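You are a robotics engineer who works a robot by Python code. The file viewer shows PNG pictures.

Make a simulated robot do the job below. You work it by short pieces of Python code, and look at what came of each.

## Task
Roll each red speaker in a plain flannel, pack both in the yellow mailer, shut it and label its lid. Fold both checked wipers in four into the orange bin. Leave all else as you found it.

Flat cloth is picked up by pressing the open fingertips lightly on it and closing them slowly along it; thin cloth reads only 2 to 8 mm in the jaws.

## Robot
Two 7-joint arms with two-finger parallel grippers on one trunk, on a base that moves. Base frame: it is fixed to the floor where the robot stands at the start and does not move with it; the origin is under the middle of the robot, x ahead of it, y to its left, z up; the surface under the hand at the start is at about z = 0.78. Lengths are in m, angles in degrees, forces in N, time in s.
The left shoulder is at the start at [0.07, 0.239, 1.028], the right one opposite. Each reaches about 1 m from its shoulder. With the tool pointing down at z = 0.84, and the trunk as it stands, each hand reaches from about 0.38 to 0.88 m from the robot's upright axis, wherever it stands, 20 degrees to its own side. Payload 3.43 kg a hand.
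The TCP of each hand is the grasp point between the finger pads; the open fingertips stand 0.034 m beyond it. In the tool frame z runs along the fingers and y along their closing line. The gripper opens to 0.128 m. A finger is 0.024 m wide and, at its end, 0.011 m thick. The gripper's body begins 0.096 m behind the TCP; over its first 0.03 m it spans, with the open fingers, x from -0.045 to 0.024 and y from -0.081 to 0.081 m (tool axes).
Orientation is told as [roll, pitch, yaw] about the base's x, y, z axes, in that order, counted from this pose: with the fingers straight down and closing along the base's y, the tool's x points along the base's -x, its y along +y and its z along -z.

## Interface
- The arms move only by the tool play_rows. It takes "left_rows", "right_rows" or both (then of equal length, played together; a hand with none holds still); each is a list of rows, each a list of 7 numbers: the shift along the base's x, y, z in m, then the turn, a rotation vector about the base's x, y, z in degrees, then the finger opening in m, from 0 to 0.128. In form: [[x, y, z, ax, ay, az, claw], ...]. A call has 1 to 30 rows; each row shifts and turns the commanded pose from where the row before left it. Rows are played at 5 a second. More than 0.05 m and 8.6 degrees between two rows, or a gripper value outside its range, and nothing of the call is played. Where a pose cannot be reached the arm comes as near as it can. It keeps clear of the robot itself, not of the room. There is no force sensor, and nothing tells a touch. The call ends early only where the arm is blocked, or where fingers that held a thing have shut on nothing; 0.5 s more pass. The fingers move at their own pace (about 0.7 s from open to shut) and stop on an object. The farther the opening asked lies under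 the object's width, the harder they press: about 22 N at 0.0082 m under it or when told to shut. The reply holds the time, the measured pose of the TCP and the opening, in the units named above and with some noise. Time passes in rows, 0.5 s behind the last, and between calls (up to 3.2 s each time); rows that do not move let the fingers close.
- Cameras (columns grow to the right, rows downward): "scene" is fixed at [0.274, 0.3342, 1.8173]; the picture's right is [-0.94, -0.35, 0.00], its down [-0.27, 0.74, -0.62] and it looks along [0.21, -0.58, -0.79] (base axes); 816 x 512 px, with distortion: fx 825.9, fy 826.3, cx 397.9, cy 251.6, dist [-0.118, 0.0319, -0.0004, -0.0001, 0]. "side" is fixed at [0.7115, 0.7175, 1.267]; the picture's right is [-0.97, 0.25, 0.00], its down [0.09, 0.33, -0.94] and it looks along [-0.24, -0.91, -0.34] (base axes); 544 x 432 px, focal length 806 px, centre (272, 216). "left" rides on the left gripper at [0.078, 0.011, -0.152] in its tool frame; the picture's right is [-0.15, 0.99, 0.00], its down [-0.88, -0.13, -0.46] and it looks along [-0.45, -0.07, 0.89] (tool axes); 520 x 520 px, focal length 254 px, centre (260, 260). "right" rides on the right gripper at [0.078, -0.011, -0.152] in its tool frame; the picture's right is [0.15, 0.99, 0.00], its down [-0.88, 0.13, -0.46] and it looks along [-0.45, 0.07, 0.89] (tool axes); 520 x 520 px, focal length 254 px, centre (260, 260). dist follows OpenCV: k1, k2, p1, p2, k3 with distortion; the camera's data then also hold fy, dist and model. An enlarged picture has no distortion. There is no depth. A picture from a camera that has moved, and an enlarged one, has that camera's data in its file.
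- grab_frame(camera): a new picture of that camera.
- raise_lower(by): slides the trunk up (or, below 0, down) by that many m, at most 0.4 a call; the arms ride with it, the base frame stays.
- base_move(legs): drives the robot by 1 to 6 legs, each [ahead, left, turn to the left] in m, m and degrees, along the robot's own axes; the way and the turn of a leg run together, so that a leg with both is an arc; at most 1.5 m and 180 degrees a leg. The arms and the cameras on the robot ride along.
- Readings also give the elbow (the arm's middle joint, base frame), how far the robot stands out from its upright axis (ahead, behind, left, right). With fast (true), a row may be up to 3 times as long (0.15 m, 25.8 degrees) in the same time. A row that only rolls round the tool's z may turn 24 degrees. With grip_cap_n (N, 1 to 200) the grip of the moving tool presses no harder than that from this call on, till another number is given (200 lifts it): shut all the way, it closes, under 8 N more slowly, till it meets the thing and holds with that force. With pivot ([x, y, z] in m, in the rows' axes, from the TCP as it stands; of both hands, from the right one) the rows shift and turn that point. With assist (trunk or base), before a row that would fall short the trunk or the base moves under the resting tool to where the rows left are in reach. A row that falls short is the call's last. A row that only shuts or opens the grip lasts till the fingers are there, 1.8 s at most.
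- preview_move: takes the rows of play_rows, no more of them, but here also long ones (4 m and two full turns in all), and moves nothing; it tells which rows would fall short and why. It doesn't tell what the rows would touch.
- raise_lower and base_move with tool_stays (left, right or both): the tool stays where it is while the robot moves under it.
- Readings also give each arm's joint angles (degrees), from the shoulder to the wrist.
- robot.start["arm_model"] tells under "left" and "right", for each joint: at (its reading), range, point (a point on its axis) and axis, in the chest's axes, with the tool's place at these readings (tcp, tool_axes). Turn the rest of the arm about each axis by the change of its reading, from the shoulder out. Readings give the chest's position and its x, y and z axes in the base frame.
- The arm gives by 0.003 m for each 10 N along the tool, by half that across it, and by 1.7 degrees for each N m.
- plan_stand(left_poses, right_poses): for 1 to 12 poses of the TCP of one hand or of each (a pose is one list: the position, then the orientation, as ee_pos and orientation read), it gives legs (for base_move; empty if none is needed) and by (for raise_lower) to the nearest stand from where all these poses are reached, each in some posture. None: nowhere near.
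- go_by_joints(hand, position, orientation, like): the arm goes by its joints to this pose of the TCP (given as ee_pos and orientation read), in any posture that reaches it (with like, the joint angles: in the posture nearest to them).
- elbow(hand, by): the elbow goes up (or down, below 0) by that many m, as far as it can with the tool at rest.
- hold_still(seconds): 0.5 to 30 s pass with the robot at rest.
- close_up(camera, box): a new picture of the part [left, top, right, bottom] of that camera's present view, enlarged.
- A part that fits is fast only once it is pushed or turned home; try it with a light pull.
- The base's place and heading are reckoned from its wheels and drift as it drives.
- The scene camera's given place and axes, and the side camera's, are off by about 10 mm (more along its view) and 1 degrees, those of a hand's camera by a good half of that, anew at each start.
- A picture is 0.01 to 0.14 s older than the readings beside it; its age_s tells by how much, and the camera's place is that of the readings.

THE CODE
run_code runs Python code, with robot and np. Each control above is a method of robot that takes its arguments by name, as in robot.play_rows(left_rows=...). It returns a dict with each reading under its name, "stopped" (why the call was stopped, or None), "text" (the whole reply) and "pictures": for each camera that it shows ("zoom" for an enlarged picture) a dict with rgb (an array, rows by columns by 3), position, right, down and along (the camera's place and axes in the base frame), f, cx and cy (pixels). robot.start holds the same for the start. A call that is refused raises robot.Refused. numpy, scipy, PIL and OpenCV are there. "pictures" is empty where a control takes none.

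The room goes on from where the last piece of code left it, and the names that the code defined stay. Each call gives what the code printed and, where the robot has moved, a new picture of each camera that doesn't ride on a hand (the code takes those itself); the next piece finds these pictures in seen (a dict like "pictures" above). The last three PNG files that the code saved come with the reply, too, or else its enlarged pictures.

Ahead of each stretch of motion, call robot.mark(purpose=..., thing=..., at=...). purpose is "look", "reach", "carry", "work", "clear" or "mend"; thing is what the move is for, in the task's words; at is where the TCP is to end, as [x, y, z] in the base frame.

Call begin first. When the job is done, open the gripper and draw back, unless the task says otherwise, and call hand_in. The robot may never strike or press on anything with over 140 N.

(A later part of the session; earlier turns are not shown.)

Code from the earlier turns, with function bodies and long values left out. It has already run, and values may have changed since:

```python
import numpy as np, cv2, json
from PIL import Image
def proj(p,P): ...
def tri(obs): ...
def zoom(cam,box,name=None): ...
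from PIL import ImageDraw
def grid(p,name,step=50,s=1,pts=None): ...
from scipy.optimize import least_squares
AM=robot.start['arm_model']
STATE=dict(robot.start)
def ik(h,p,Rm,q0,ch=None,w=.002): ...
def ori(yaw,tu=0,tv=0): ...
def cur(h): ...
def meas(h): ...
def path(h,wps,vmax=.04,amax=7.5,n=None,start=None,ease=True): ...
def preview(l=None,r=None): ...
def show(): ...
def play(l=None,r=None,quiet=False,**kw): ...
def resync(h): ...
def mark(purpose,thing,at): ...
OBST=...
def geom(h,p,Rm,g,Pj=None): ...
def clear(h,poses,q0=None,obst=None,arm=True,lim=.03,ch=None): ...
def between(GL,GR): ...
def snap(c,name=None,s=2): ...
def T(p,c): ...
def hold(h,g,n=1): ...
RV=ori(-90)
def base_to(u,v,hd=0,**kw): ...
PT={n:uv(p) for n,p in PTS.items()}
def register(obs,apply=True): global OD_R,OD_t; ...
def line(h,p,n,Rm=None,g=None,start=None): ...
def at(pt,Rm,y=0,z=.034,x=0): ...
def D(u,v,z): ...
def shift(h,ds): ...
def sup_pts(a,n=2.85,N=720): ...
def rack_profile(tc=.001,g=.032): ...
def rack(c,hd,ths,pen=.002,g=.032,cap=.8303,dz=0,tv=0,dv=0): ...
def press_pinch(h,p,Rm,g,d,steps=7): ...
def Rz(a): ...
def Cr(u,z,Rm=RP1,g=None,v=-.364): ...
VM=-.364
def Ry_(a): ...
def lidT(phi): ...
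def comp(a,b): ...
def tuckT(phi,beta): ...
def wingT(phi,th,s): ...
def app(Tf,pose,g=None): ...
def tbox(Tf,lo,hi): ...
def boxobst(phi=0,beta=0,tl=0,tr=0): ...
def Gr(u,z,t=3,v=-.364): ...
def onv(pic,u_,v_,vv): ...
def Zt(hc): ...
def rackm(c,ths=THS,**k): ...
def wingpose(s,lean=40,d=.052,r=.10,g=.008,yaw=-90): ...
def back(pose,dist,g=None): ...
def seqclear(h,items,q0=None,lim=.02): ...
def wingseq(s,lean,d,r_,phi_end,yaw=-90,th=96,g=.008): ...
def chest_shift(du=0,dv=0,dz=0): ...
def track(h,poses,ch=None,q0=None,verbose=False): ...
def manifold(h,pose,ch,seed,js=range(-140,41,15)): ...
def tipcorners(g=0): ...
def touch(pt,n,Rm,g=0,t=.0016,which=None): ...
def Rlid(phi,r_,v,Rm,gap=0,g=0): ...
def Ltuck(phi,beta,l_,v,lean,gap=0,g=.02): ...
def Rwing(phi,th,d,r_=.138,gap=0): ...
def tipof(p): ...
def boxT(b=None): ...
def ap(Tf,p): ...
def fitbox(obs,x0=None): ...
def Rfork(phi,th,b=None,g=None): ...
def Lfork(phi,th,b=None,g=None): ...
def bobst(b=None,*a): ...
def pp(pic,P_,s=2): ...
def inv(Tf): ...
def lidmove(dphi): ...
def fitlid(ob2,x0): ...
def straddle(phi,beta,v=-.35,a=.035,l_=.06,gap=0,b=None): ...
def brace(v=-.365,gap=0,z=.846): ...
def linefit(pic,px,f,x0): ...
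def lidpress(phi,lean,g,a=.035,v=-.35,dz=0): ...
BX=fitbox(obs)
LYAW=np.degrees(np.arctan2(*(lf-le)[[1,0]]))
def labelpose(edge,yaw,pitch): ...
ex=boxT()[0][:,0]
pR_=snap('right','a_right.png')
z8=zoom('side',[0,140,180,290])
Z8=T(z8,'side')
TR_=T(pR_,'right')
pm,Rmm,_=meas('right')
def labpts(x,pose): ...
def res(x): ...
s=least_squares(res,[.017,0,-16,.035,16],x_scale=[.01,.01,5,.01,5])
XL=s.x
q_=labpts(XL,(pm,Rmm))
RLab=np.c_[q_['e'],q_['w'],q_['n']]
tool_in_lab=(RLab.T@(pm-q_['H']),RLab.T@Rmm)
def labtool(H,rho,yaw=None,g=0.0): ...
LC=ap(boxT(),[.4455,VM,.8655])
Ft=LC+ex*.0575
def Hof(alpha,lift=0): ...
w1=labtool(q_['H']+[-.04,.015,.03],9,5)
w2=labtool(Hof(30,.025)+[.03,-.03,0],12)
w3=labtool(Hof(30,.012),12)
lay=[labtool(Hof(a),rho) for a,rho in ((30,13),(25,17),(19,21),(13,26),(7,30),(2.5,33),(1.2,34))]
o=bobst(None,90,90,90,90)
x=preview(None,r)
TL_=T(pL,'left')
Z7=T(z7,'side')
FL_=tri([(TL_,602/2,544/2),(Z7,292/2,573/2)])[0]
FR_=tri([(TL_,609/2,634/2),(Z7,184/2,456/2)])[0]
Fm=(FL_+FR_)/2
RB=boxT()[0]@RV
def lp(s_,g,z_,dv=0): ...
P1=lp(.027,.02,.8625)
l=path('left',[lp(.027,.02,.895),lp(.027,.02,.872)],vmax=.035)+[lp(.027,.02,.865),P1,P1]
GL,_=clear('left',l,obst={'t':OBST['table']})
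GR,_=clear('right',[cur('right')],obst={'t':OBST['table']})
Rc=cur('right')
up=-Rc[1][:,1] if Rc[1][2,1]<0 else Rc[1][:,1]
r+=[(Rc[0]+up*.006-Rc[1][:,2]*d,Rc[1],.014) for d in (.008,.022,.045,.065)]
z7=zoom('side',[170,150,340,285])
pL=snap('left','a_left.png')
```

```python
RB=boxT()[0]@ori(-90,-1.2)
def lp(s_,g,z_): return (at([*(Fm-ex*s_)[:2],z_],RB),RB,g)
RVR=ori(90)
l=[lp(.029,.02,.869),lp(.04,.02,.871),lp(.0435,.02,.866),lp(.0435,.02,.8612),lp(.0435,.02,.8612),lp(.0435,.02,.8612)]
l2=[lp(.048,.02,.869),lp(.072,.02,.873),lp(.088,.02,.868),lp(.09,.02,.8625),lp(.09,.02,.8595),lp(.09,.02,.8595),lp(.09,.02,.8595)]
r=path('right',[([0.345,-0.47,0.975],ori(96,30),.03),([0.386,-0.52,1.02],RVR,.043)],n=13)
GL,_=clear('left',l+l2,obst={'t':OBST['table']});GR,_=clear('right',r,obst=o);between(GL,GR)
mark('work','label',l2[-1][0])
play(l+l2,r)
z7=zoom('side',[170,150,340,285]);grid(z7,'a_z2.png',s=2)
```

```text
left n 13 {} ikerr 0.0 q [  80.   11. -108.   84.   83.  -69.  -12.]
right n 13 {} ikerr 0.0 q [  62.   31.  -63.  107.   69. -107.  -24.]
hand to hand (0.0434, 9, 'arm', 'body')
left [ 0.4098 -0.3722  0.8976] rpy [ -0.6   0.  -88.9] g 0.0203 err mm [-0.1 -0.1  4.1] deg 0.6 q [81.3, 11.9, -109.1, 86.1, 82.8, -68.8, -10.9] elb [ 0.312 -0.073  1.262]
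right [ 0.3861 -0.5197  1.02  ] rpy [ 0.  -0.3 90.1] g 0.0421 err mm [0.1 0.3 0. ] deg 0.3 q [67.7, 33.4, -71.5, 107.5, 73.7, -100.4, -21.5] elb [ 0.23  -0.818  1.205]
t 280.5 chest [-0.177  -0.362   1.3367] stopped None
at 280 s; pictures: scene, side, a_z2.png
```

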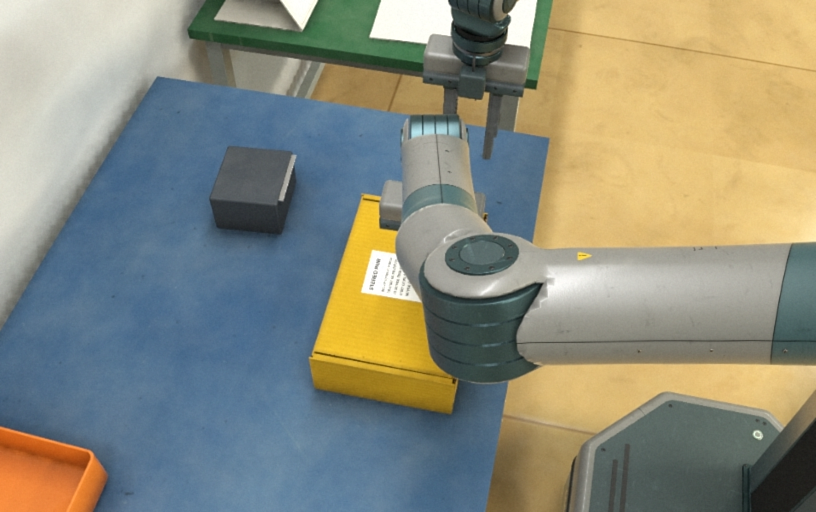

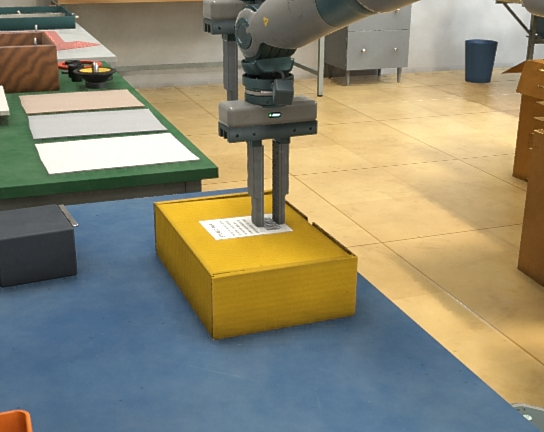

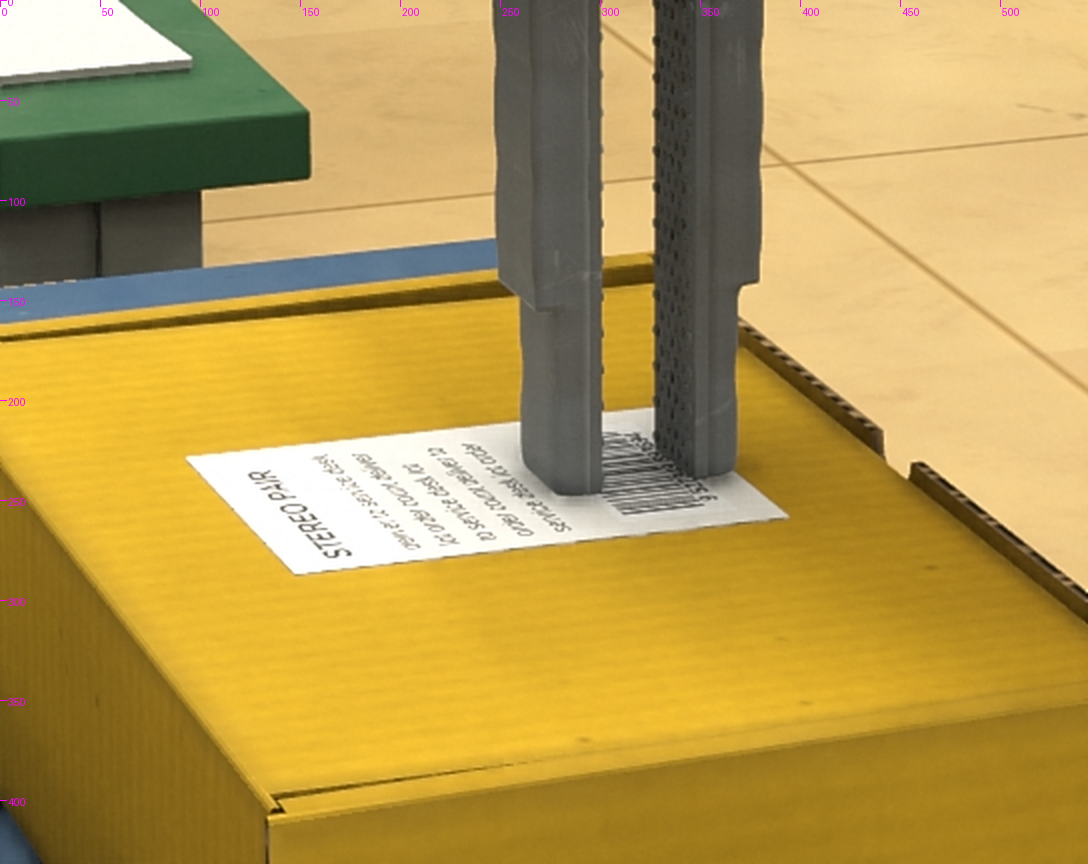

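```python
import inspect
show()
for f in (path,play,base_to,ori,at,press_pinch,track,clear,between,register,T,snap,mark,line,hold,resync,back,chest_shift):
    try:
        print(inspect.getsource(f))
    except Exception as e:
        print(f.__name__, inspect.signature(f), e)
print(PT)
print(list(STATE.keys()))
```

```text
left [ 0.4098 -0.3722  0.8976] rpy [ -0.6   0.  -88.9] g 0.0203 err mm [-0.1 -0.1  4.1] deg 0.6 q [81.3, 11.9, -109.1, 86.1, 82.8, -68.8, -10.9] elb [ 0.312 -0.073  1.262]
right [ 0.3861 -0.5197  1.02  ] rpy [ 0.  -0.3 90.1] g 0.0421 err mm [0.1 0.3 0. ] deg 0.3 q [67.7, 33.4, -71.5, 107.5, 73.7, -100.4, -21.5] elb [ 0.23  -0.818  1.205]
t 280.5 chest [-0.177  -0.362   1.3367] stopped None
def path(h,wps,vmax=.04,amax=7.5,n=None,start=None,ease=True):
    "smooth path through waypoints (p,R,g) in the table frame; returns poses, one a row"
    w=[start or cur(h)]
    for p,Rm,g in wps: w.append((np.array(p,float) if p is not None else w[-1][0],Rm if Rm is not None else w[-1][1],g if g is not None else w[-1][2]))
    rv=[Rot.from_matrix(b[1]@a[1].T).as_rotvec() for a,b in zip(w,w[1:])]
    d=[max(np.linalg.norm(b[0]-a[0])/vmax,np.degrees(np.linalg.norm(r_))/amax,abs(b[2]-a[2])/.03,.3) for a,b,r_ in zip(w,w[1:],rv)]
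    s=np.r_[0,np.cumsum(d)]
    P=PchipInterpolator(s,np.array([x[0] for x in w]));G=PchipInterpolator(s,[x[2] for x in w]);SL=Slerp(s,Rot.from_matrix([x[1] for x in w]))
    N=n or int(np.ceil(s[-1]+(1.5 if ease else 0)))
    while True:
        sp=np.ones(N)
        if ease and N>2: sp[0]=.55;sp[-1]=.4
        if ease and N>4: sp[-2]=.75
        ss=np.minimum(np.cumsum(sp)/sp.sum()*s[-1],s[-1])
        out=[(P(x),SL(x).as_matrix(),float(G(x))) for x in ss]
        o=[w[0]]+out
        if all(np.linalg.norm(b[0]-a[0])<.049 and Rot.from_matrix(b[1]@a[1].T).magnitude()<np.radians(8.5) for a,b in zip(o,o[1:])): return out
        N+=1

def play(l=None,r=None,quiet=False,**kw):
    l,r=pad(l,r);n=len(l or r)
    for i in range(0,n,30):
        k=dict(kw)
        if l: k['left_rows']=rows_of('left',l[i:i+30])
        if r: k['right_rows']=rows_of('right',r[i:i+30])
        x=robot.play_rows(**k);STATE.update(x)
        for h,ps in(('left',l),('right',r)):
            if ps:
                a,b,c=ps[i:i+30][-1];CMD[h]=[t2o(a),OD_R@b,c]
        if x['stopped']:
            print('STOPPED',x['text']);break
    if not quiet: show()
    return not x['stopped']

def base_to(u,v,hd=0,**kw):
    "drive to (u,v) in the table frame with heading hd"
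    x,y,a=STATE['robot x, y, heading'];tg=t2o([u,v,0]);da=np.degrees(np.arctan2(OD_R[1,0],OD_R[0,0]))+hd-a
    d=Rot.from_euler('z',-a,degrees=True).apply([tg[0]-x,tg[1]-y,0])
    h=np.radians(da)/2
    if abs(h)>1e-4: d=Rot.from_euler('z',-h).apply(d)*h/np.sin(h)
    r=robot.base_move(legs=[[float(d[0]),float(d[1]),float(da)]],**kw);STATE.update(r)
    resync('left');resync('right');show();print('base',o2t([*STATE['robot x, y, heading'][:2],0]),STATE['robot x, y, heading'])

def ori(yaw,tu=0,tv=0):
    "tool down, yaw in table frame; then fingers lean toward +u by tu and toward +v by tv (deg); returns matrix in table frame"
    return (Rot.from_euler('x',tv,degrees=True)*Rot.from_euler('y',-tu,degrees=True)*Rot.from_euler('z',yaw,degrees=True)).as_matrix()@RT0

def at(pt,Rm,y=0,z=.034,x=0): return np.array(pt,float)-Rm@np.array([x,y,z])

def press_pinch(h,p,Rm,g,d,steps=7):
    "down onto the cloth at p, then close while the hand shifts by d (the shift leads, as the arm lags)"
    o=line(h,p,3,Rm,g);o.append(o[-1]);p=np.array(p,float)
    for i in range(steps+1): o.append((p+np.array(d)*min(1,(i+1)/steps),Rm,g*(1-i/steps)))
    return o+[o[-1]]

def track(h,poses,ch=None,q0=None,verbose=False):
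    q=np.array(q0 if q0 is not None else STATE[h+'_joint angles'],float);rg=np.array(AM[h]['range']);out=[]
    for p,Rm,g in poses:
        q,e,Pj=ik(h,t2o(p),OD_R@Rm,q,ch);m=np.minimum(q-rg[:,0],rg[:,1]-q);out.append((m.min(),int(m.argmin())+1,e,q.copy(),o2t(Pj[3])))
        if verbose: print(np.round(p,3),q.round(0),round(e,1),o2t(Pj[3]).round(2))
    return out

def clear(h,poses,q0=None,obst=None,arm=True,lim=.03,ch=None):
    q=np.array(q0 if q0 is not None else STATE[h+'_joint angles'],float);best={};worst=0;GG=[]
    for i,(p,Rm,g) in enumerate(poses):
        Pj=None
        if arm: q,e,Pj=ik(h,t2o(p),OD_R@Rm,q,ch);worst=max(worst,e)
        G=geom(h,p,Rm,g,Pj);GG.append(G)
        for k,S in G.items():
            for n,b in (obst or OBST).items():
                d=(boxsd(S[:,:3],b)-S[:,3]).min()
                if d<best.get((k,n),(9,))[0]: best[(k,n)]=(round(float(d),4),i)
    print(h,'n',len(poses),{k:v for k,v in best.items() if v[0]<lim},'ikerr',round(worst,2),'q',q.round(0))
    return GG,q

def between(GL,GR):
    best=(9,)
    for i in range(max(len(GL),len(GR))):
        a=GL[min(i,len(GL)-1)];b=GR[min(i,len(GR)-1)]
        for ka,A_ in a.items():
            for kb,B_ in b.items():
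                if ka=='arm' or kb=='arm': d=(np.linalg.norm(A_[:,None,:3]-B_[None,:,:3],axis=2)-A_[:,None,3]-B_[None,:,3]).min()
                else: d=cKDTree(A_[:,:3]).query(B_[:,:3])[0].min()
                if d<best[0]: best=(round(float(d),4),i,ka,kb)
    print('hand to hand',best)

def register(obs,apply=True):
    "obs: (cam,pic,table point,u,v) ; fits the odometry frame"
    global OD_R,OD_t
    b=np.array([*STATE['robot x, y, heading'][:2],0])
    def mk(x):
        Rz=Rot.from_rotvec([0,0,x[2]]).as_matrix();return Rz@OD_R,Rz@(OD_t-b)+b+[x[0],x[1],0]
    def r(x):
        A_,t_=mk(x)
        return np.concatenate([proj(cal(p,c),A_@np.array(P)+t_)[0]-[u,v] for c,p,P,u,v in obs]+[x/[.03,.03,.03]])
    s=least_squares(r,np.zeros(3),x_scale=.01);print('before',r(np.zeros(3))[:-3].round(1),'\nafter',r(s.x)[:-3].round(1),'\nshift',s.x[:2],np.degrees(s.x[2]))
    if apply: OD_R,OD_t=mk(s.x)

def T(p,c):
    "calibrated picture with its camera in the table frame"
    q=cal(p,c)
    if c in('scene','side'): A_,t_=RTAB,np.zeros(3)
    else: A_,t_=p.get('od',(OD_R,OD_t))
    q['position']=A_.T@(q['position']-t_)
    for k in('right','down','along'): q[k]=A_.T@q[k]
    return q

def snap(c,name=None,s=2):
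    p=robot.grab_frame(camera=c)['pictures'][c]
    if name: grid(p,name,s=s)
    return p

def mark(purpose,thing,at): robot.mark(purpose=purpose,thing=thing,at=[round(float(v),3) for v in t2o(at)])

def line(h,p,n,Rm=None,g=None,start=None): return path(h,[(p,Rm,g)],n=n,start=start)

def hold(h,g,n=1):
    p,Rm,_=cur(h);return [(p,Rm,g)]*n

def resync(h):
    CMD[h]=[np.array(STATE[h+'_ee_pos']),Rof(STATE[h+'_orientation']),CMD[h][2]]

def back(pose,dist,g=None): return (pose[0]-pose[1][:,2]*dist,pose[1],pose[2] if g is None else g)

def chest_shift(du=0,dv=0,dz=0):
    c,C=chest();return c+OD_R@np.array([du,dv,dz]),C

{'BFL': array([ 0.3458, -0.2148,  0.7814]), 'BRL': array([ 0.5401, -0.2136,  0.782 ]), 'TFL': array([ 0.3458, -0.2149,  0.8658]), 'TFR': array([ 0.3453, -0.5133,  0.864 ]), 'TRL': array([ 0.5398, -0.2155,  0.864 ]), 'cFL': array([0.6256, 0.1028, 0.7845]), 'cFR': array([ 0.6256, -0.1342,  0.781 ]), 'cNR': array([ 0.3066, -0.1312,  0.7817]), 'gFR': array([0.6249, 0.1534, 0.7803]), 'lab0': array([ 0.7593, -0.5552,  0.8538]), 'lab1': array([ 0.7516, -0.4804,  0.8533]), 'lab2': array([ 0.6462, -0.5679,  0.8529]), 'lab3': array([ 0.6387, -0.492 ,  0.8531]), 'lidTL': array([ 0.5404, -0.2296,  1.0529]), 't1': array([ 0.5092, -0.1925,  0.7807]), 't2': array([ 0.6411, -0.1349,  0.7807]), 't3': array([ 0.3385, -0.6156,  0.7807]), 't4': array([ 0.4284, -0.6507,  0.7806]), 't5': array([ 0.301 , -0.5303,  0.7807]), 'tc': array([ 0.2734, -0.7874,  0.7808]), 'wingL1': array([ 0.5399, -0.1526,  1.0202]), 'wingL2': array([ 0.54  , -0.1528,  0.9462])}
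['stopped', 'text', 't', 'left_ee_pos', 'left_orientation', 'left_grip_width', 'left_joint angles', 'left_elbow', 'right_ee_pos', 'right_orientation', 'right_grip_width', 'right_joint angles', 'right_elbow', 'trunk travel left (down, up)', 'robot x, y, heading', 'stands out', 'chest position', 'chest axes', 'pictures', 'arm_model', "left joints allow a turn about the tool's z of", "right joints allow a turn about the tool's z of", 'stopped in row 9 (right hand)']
at 280 s; pictures: none, as the robot has not moved
```

```python
pL=cur('left')[0]
tg=np.array([.386,-.231,1.02])
L=path('left',[(pL+[0,0,.035],None,.024),(tg,RV,.043)])
mark('clear','label',tg)
play(L,None,grip_cap_n=200)
pl_=snap('left','l.png');pr_=snap('right','r.png')
```

```text
left [ 0.3856 -0.2308  1.0212] rpy [ -0.1  -0.1 -89.8] g 0.0412 err mm [-0.4  0.2  1.2] deg 0.2 q [93.2, 33.0, -106.8, 108.4, 87.7, -74.8, -13.6] elb [0.272 0.077 1.349]
right [ 0.3863 -0.5194  1.02  ] rpy [ 0.  -0.3 90.1] g 0.0421 err mm [0.3 0.6 0. ] deg 0.3 q [67.7, 33.4, -71.5, 107.6, 73.7, -100.4, -21.5] elb [ 0.23  -0.818  1.205]
t 282.4 chest [-0.1766 -0.3615  1.3368] stopped None
at 282 s; pictures: scene, side, l.png, r.png
```

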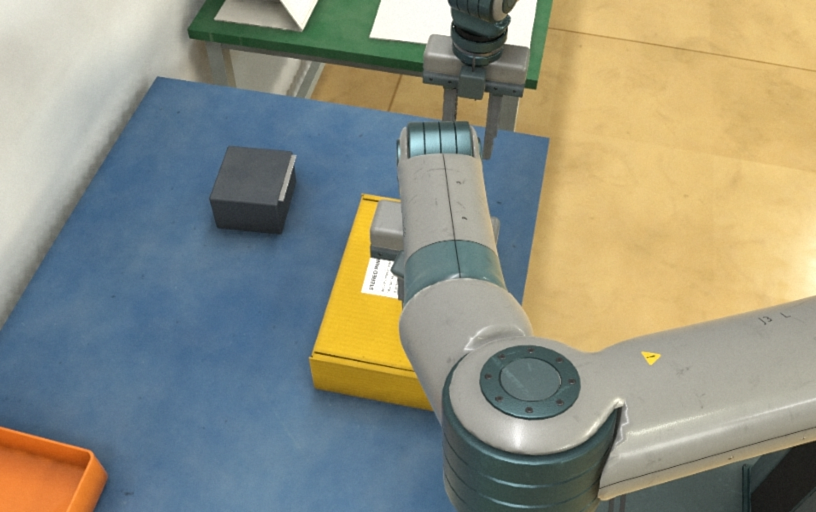

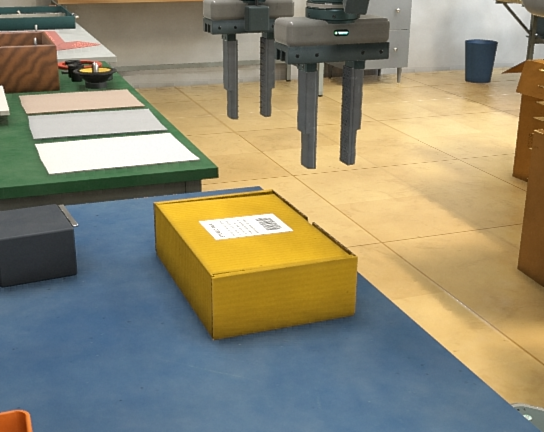

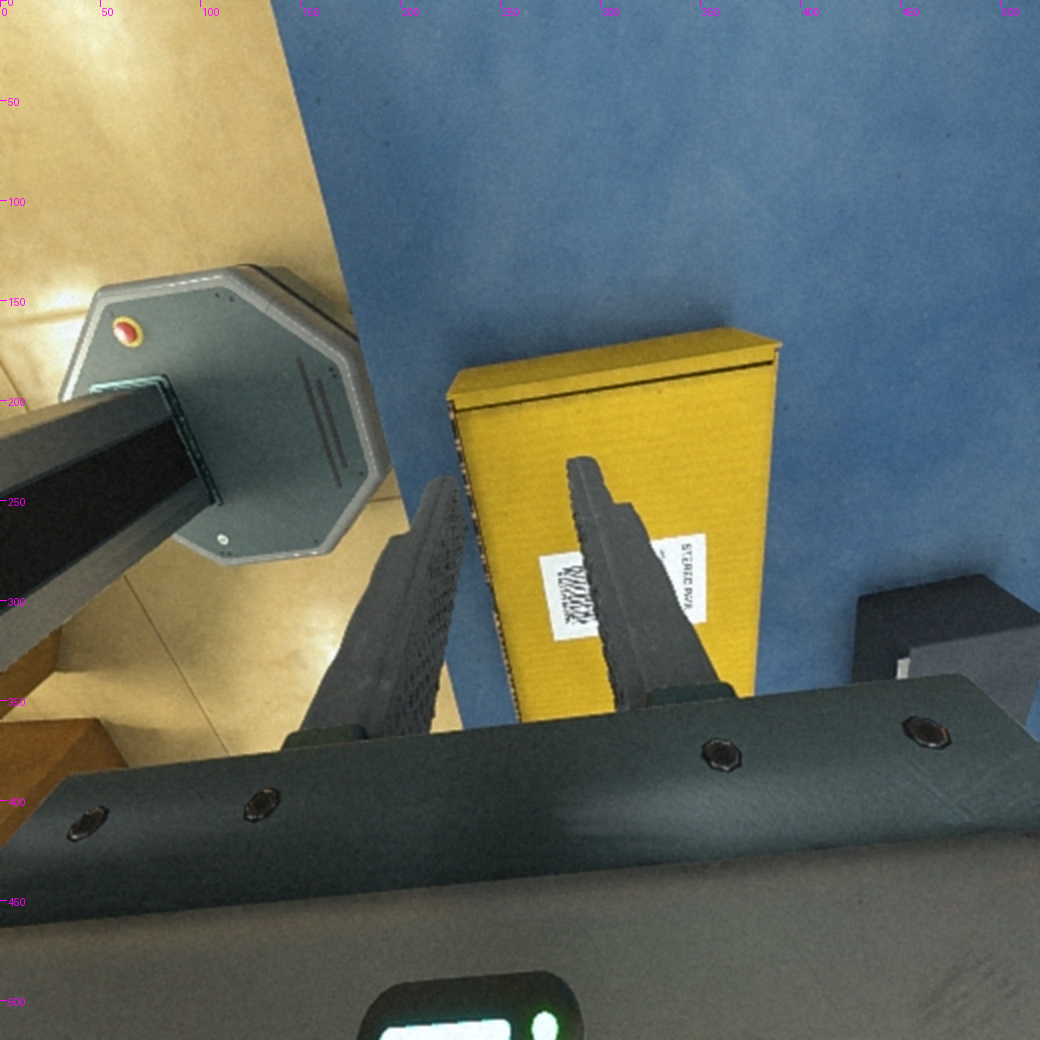

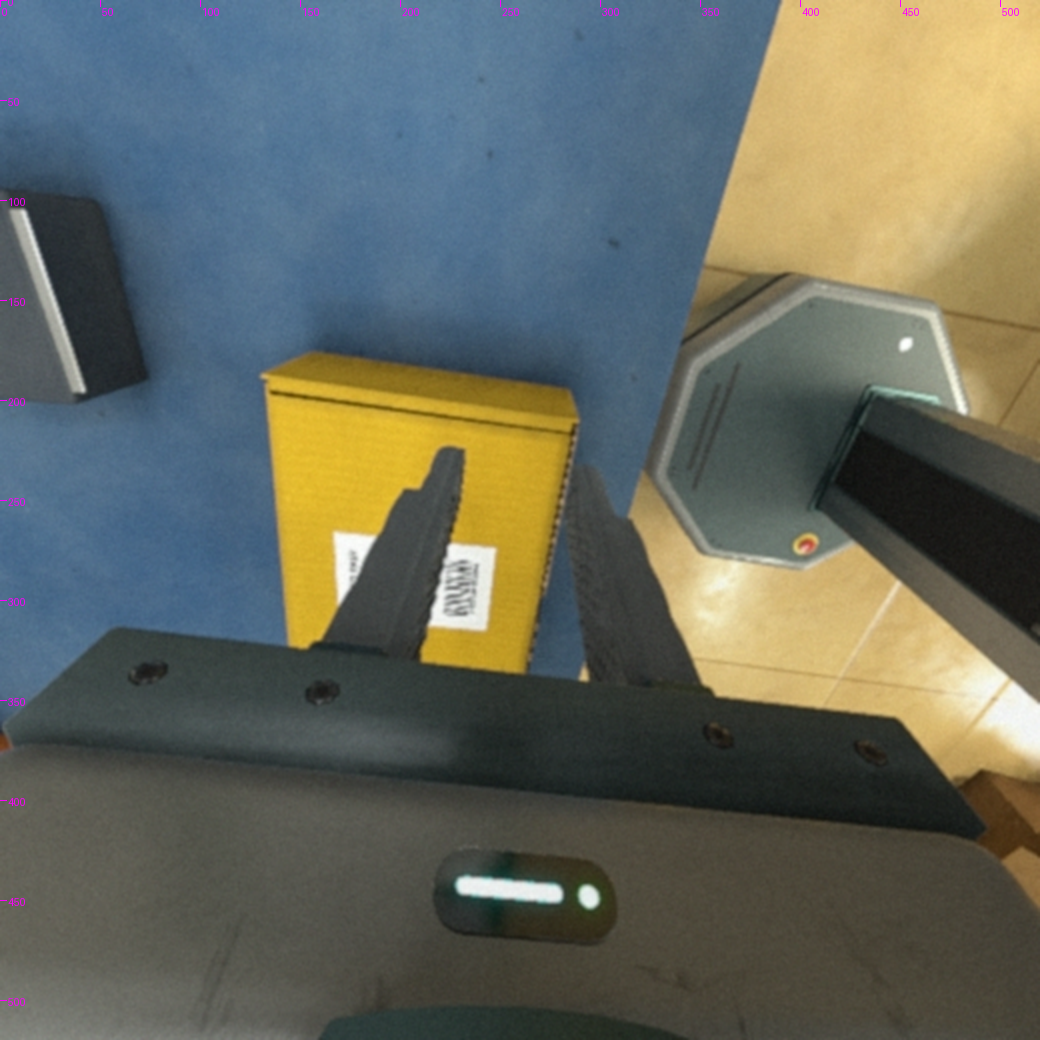

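```python
z=zoom('side',[140,170,370,350])
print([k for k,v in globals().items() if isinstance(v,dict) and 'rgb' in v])
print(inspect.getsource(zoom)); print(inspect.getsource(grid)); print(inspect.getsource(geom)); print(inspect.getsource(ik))
print(STATE['stands out'],STATE['trunk travel left (down, up)'])
print(AM['left']['range'],AM['right']['range'])
print(OBST.keys())
```

```text
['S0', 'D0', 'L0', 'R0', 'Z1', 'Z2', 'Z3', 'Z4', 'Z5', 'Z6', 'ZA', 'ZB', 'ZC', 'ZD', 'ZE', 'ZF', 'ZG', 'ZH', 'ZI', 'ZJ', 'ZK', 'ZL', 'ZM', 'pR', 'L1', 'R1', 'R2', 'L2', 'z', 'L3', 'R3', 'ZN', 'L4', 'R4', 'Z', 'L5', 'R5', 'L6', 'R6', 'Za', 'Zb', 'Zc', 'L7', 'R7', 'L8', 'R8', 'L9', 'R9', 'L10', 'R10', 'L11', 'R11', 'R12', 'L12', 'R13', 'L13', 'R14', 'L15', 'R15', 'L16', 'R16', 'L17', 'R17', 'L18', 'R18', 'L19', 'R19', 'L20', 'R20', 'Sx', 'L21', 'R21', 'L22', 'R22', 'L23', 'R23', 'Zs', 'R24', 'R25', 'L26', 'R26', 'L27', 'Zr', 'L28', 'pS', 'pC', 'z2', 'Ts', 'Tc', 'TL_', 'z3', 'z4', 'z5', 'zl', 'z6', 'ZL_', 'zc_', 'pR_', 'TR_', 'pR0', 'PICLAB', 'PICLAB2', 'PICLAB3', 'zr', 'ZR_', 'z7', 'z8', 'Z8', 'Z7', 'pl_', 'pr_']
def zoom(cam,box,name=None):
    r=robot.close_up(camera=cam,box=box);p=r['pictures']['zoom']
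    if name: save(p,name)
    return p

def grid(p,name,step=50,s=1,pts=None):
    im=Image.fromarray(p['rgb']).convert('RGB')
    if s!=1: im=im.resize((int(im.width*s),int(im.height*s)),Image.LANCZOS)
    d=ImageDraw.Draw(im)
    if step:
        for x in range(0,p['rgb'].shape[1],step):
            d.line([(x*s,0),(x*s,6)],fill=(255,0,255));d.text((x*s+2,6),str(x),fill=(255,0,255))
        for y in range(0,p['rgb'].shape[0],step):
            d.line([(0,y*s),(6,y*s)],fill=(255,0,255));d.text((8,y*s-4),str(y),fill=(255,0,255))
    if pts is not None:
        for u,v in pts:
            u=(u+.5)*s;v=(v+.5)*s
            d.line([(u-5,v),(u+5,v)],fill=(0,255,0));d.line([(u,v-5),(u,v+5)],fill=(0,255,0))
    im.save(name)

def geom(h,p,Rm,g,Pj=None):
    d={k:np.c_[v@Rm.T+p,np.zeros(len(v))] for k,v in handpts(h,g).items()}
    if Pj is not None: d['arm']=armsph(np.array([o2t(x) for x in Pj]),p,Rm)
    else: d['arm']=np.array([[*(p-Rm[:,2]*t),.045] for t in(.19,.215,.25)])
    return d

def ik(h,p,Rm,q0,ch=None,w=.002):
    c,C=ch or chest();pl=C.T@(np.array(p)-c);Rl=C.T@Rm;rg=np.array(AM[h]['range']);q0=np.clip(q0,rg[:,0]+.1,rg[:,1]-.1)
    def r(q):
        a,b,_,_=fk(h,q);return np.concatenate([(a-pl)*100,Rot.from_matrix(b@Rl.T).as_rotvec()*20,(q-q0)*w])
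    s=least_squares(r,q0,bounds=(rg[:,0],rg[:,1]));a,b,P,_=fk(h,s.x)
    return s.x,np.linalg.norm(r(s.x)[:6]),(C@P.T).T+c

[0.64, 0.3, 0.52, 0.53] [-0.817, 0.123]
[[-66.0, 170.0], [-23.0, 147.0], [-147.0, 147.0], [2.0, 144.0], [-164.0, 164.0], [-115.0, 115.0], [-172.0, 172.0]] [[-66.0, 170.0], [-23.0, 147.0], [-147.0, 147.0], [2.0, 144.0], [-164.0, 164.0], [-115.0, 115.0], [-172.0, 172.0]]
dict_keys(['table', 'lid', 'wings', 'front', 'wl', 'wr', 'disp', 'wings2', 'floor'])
at 282 s; pictures: 410_zoom.png
```

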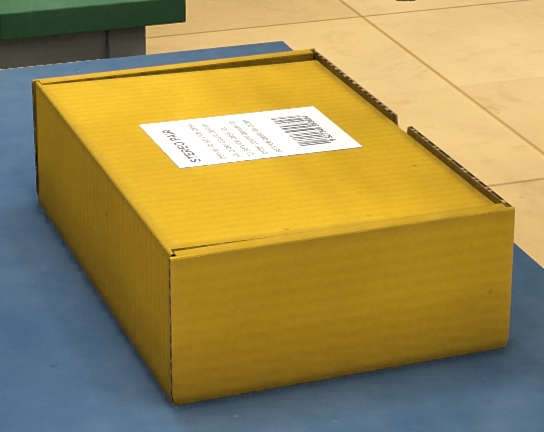

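```python
def sheet(names,fn,cols=4,s=380):
    rows=(len(names)+cols-1)//cols
    im=Image.new('RGB',(cols*s,rows*s))
    for i,n in enumerate(names):
        a=Image.fromarray(globals()[n]['rgb']).convert('RGB');a.thumbnail((s,s));ImageDraw.Draw(a).text((5,5),n,fill=(255,255,0));im.paste(a,((i%cols)*s,(i//cols)*s))
    im.save(fn)
sheet(['L0','L1','L2','L3','L4','L5','L6','L7','L8','L9','L10','L11'],'a.png')
sheet(['L12','L13','L15','L16','L17','L18','L19','L20','L21','L22','L23','L26'],'b.png')
sheet(['Z1','Z2','Z3','Z4','Z5','Z6','ZA','ZB','ZC','ZD','ZE','ZF'],'c.png')
```

```text
at 282 s; pictures: a.png, b.png, c.png
```

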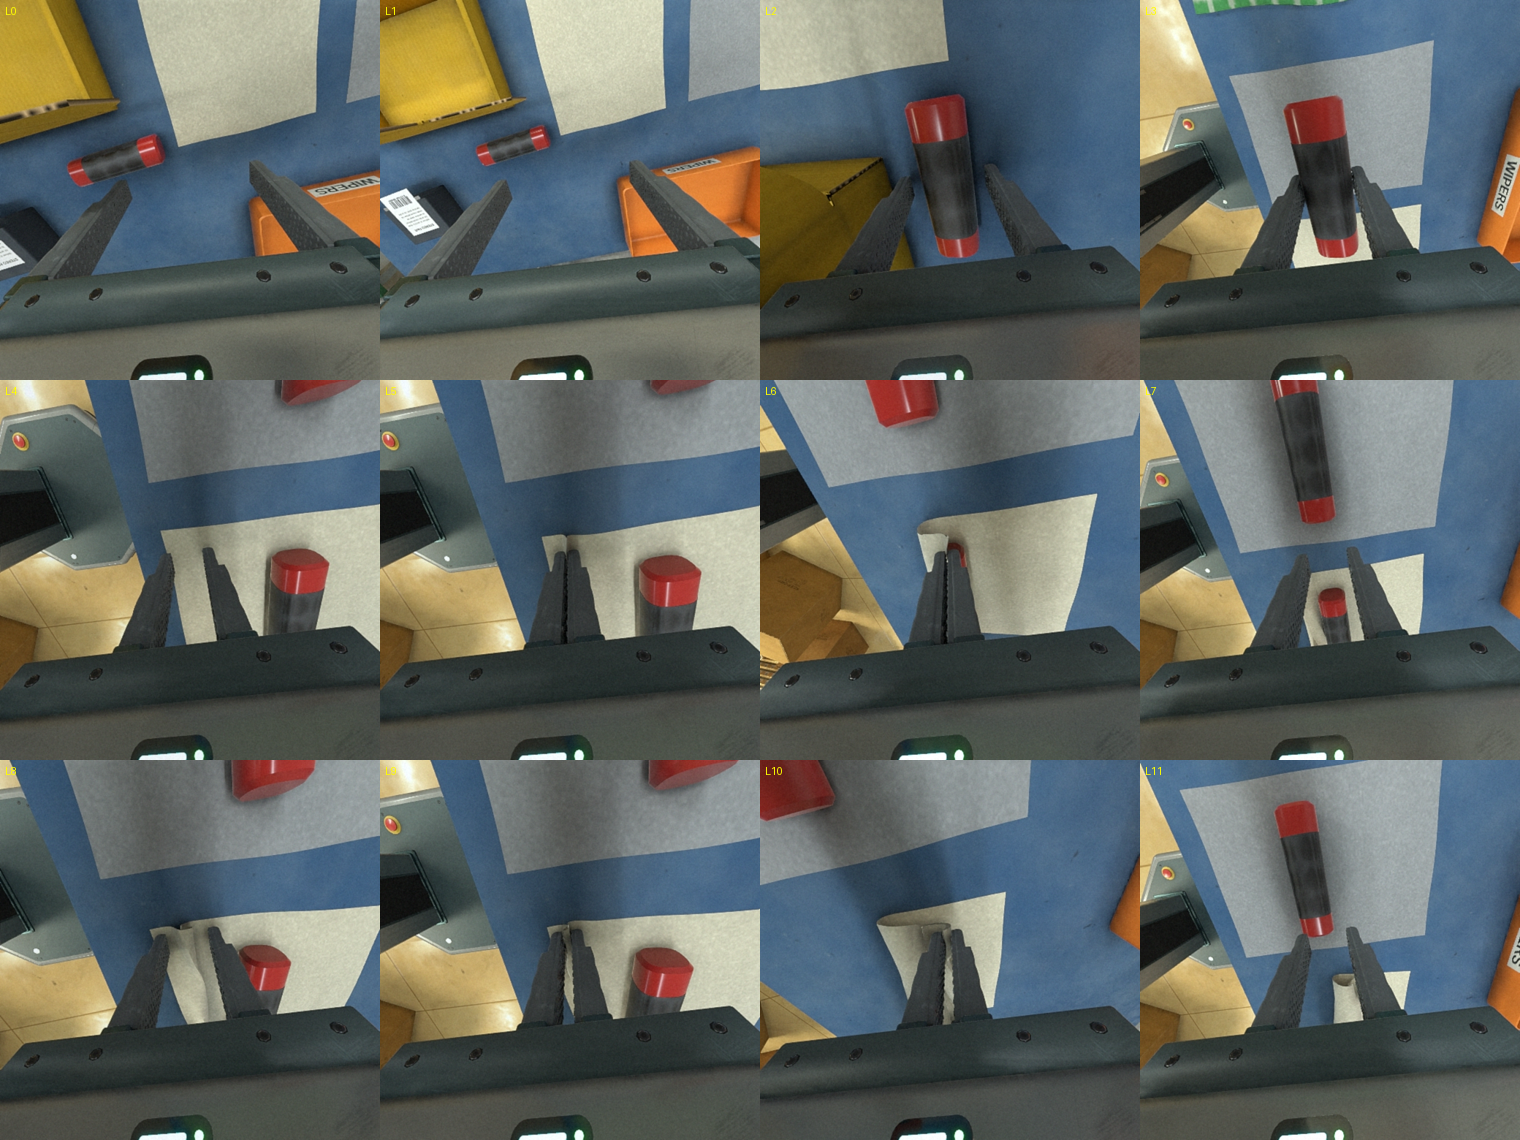

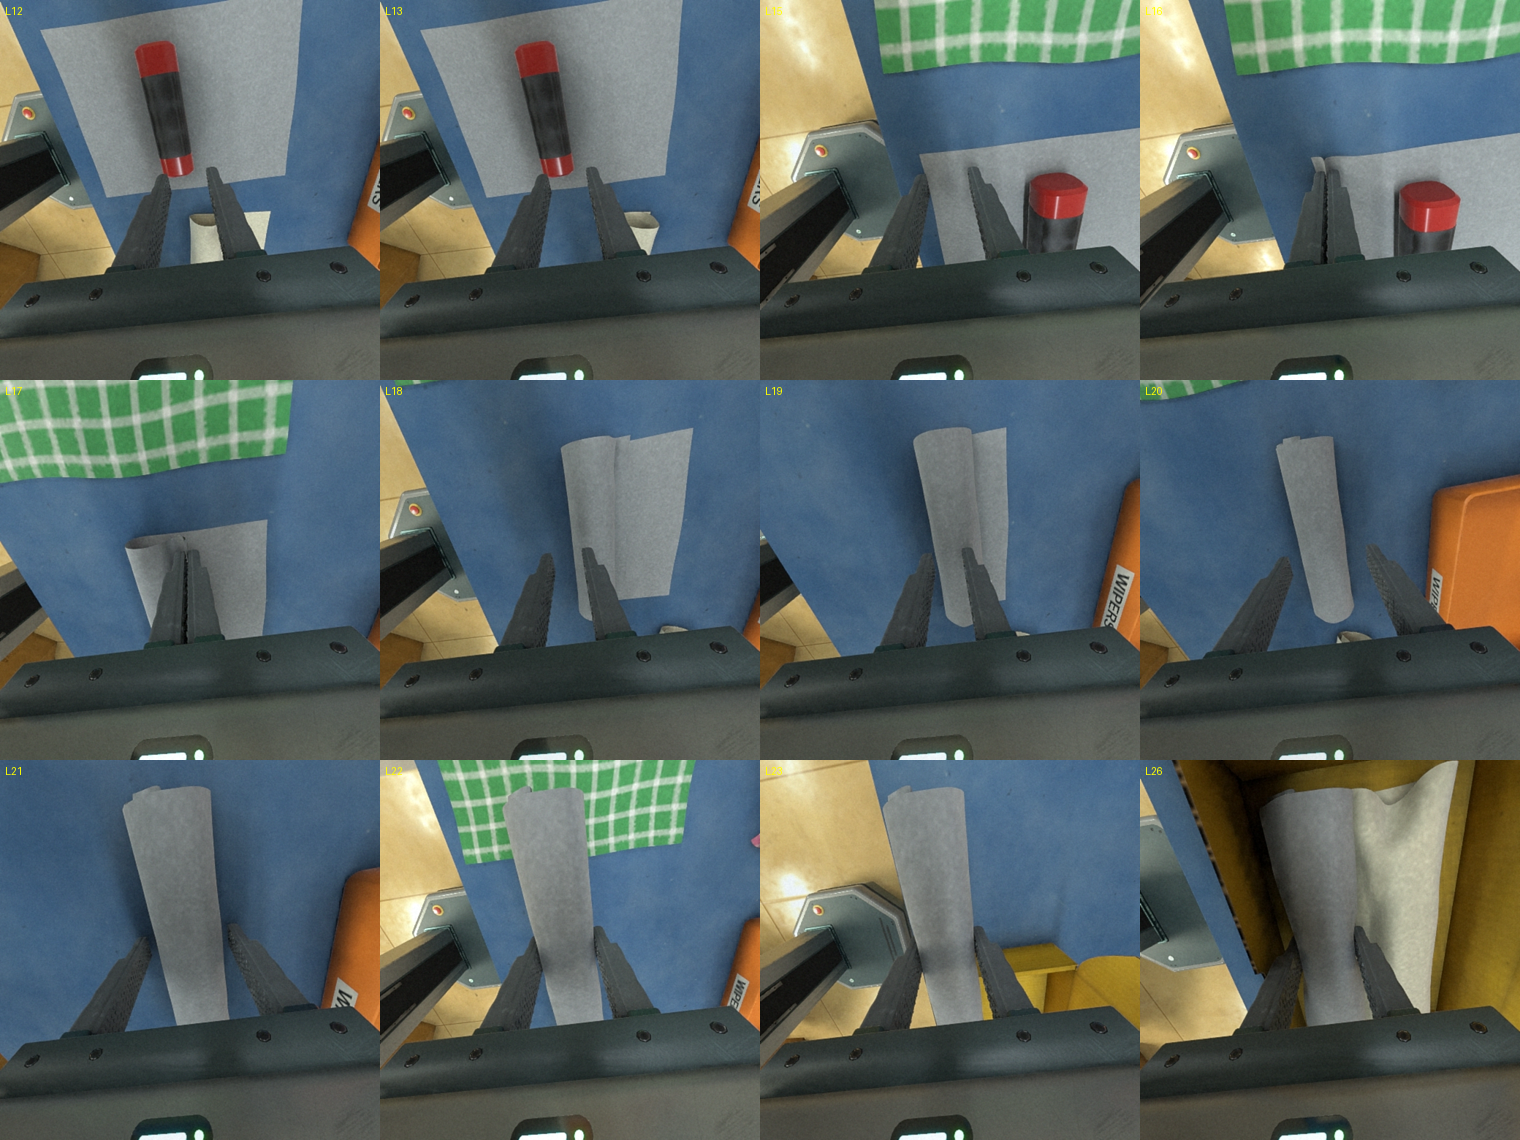

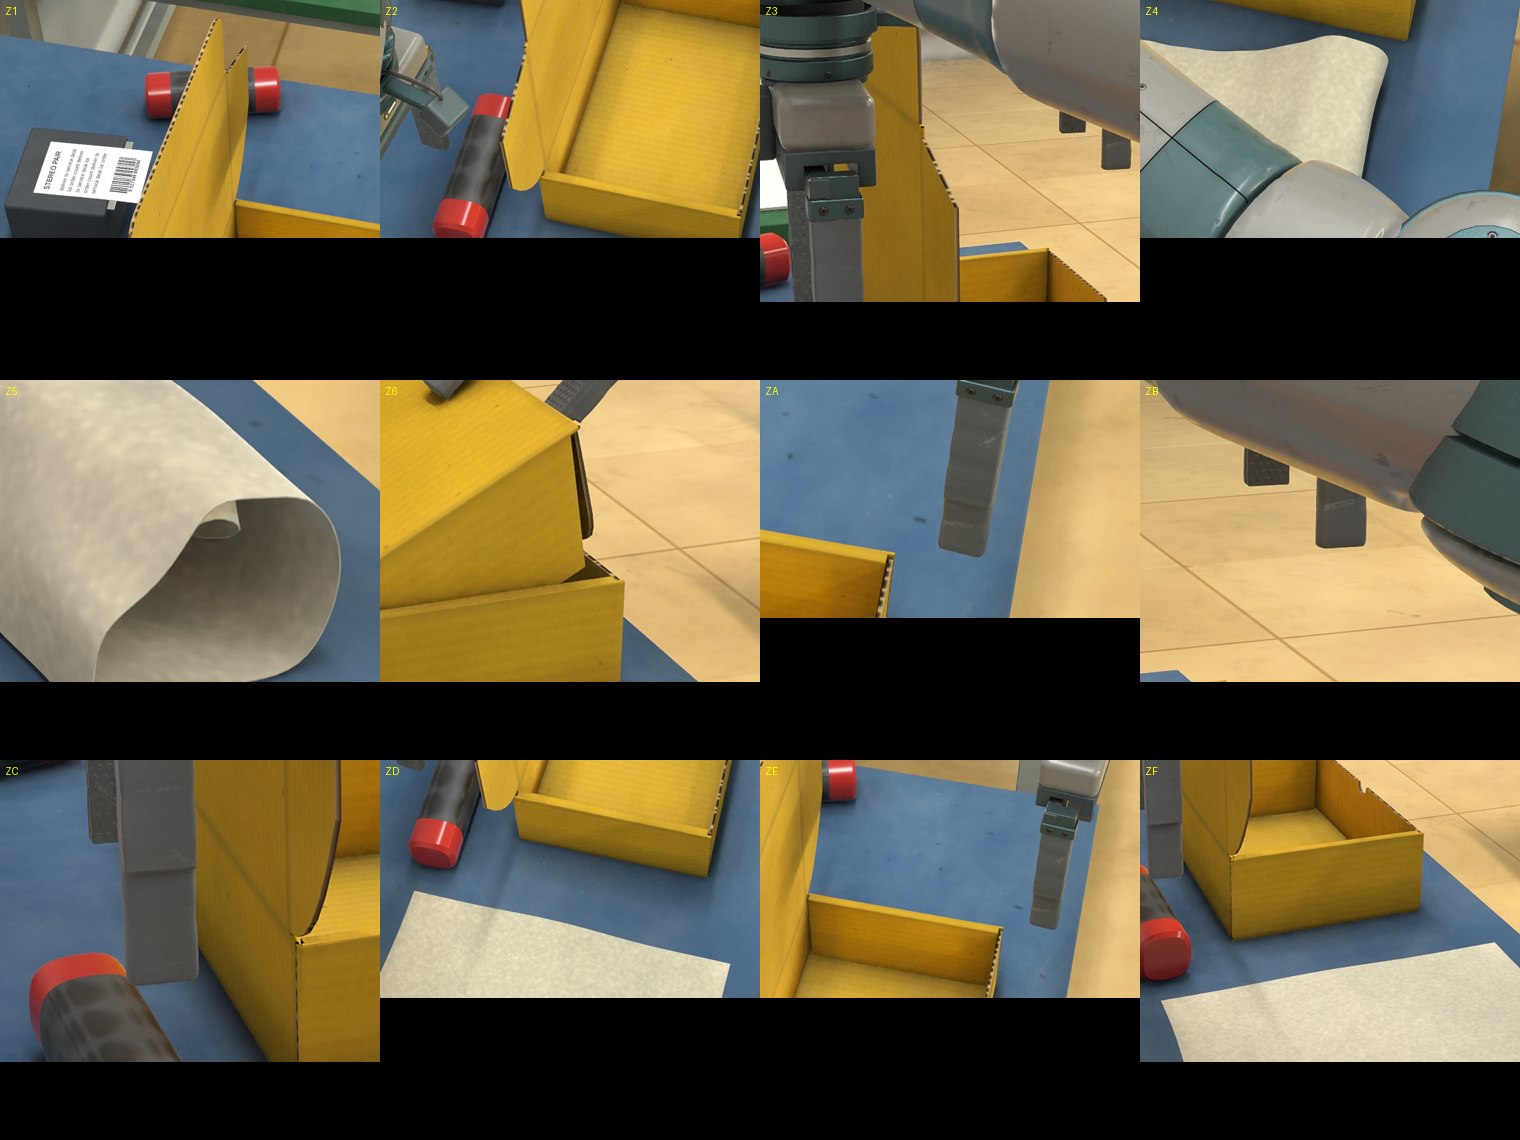

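```python
import colorsys
res=[]
for k,v in list(globals().items()):
    if isinstance(v,dict) and 'rgb' in v:
        a=v['rgb'].astype(int);m=(a[...,0]>150)&(a[...,2]>a[...,1]+15)&(a[...,0]>a[...,1]+50)
        if m.sum()>20: res.append((int(m.sum()),k))
print(sorted(res)[::-1])
names=[k for n,k in sorted(res)[::-1]][:4]
sheet(names,'a.png',cols=2,s=700)
import os;print(sorted(os.listdir('.'))[:80])
```

```text
[(91, 'L22')]
['.link', '.mark', '.new', '.shown', 'a.png', 'a_left.png', 'a_right.png', 'a_right0.png', 'a_scene.png', 'a_side.png', 'a_z.png', 'a_z2.png', 'a_z3.png', 'b.png', 'c.png', 'd0.png', 'l.png', 'left.png', 'now.json', 'pics', 'printed.txt', 'r.png', 'right.png', 's0.png', 'z1.png', 'z2.png', 'z3.png']
at 282 s; pictures: a.png
```

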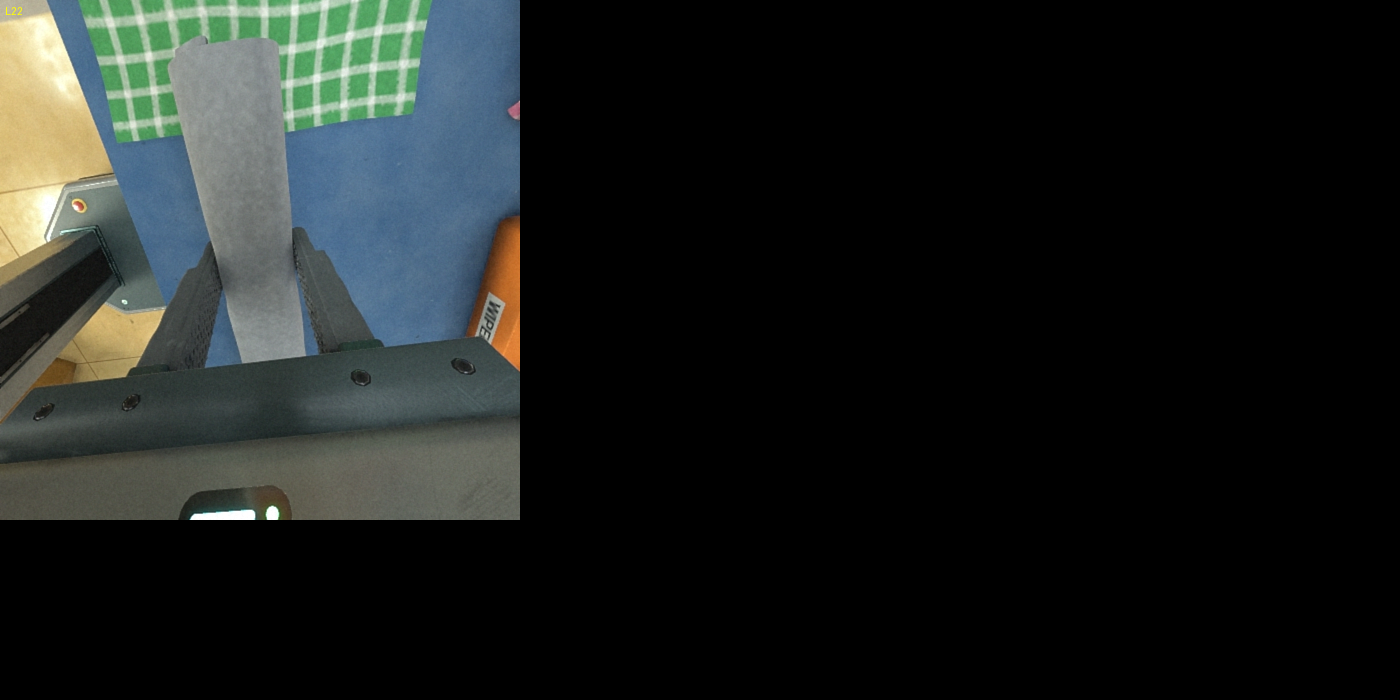

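```python
fs=sorted(f for f in os.listdir('pics') if f.endswith('.png'));print(len(fs),fs[:5])
res=[]
for f in fs:
    a=np.array(Image.open('pics/'+f).convert('RGB')).astype(int);m=(a[...,0]>130)&(a[...,2]>a[...,1]+12)&(a[...,0]>a[...,1]+50)
    gm=(a[...,1]>a[...,0]+40)&(a[...,1]>a[...,2]+30)
    if m.sum()>20 and ('left' in f or 'right' in f or 'zoom' in f): res.append((int(m.sum()),int(gm.sum()),f))
res.sort(reverse=True);print(res[:12])
im=Image.new('RGB',(1560,1040))
for i,(n,g_,f) in enumerate(res[:6]):
    a=Image.open('pics/'+f).convert('RGB');a.thumbnail((520,520));ImageDraw.Draw(a).text((5,5),f,fill=(255,255,0));im.paste(a,((i%3)*520,(i//3)*520))
im.save('a.png')
```

```text
385 ['000_left.png', '000_right.png', '000_scene.png', '000_side.png', '001_scene.png']
[(99, 19423, '167_left.png'), (65, 0, '021_zoom.png'), (64, 0, '012_zoom.png'), (59, 0, '008_zoom.png')]
at 282 s; pictures: a.png
```

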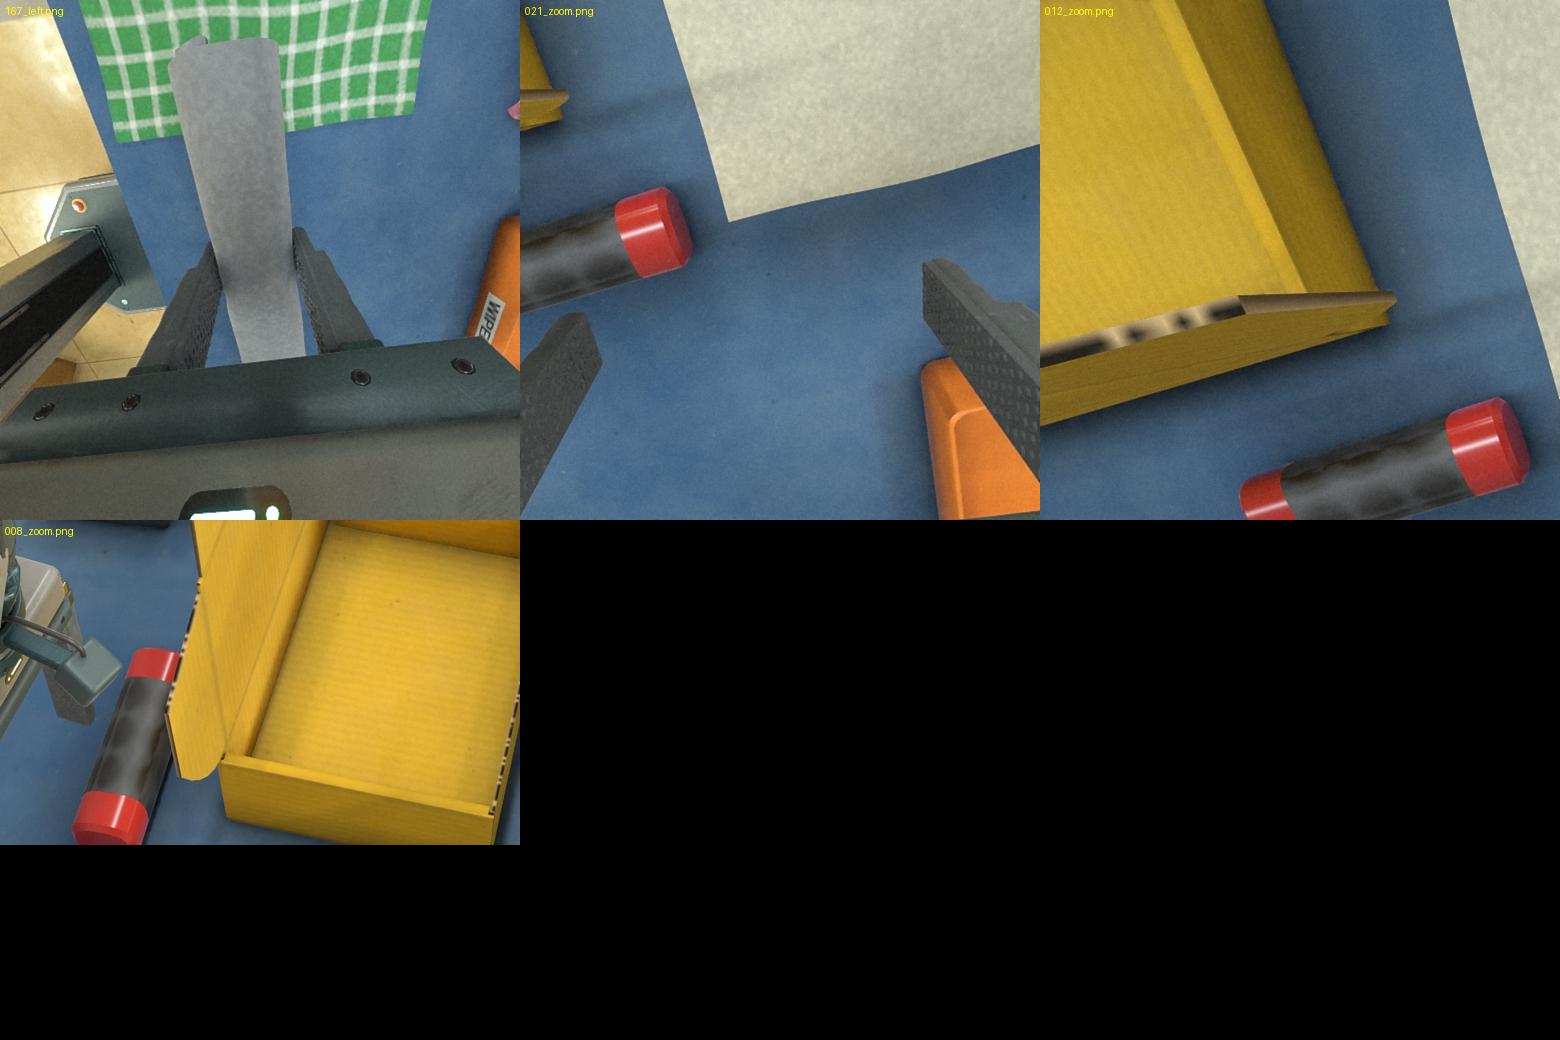

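```python
res=[]
for f in fs:
    if 'right' in f or 'zoom' in f:
        a=np.array(Image.open('pics/'+f).convert('RGB')).astype(int)
        gm=(a[...,1]>a[...,0]+30)&(a[...,1]>a[...,2]+20)&(a[...,1]>100)
        m=(a[...,0]>110)&(a[...,2]>a[...,1]+3)&(a[...,0]>a[...,1]+30)
        res.append((int(gm.sum()),int(m.sum()),f))
res.sort(reverse=True);print(res[:20])
sel=[r for r in res if 'right' in r[2]][:6]
im=Image.new('RGB',(1560,1040))
for i,(n,g_,f) in enumerate(sel):
    a=Image.open('pics/'+f).convert('RGB');a.thumbnail((520,520));ImageDraw.Draw(a).text((5,5),f,fill=(255,255,0));im.paste(a,((i%3)*520,(i//3)*520))
im.save('a.png')
```

```text
[(17073, 28, '023_zoom.png'), (16003, 0, '391_zoom.png'), (11822, 0, '384_zoom.png'), (10440, 16, '011_zoom.png'), (10363, 216, '035_right.png'), (6664, 0, '280_zoom.png'), (6329, 0, '290_zoom.png'), (6272, 0, '298_zoom.png'), (4820, 0, '283_zoom.png'), (4466, 0, '294_zoom.png'), (4406, 0, '395_zoom.png'), (4394, 0, '404_zoom.png'), (4100, 290, '004_zoom.png'), (3558, 0, '400_zoom.png'), (3451, 0, '351_zoom.png'), (3430, 0, '344_zoom.png'), (3329, 88, '031_right.png'), (3082, 0, '334_zoom.png'), (3039, 212, '007_zoom.png'), (2453, 0, '314_zoom.png')]
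at 282 s; pictures: a.png
```

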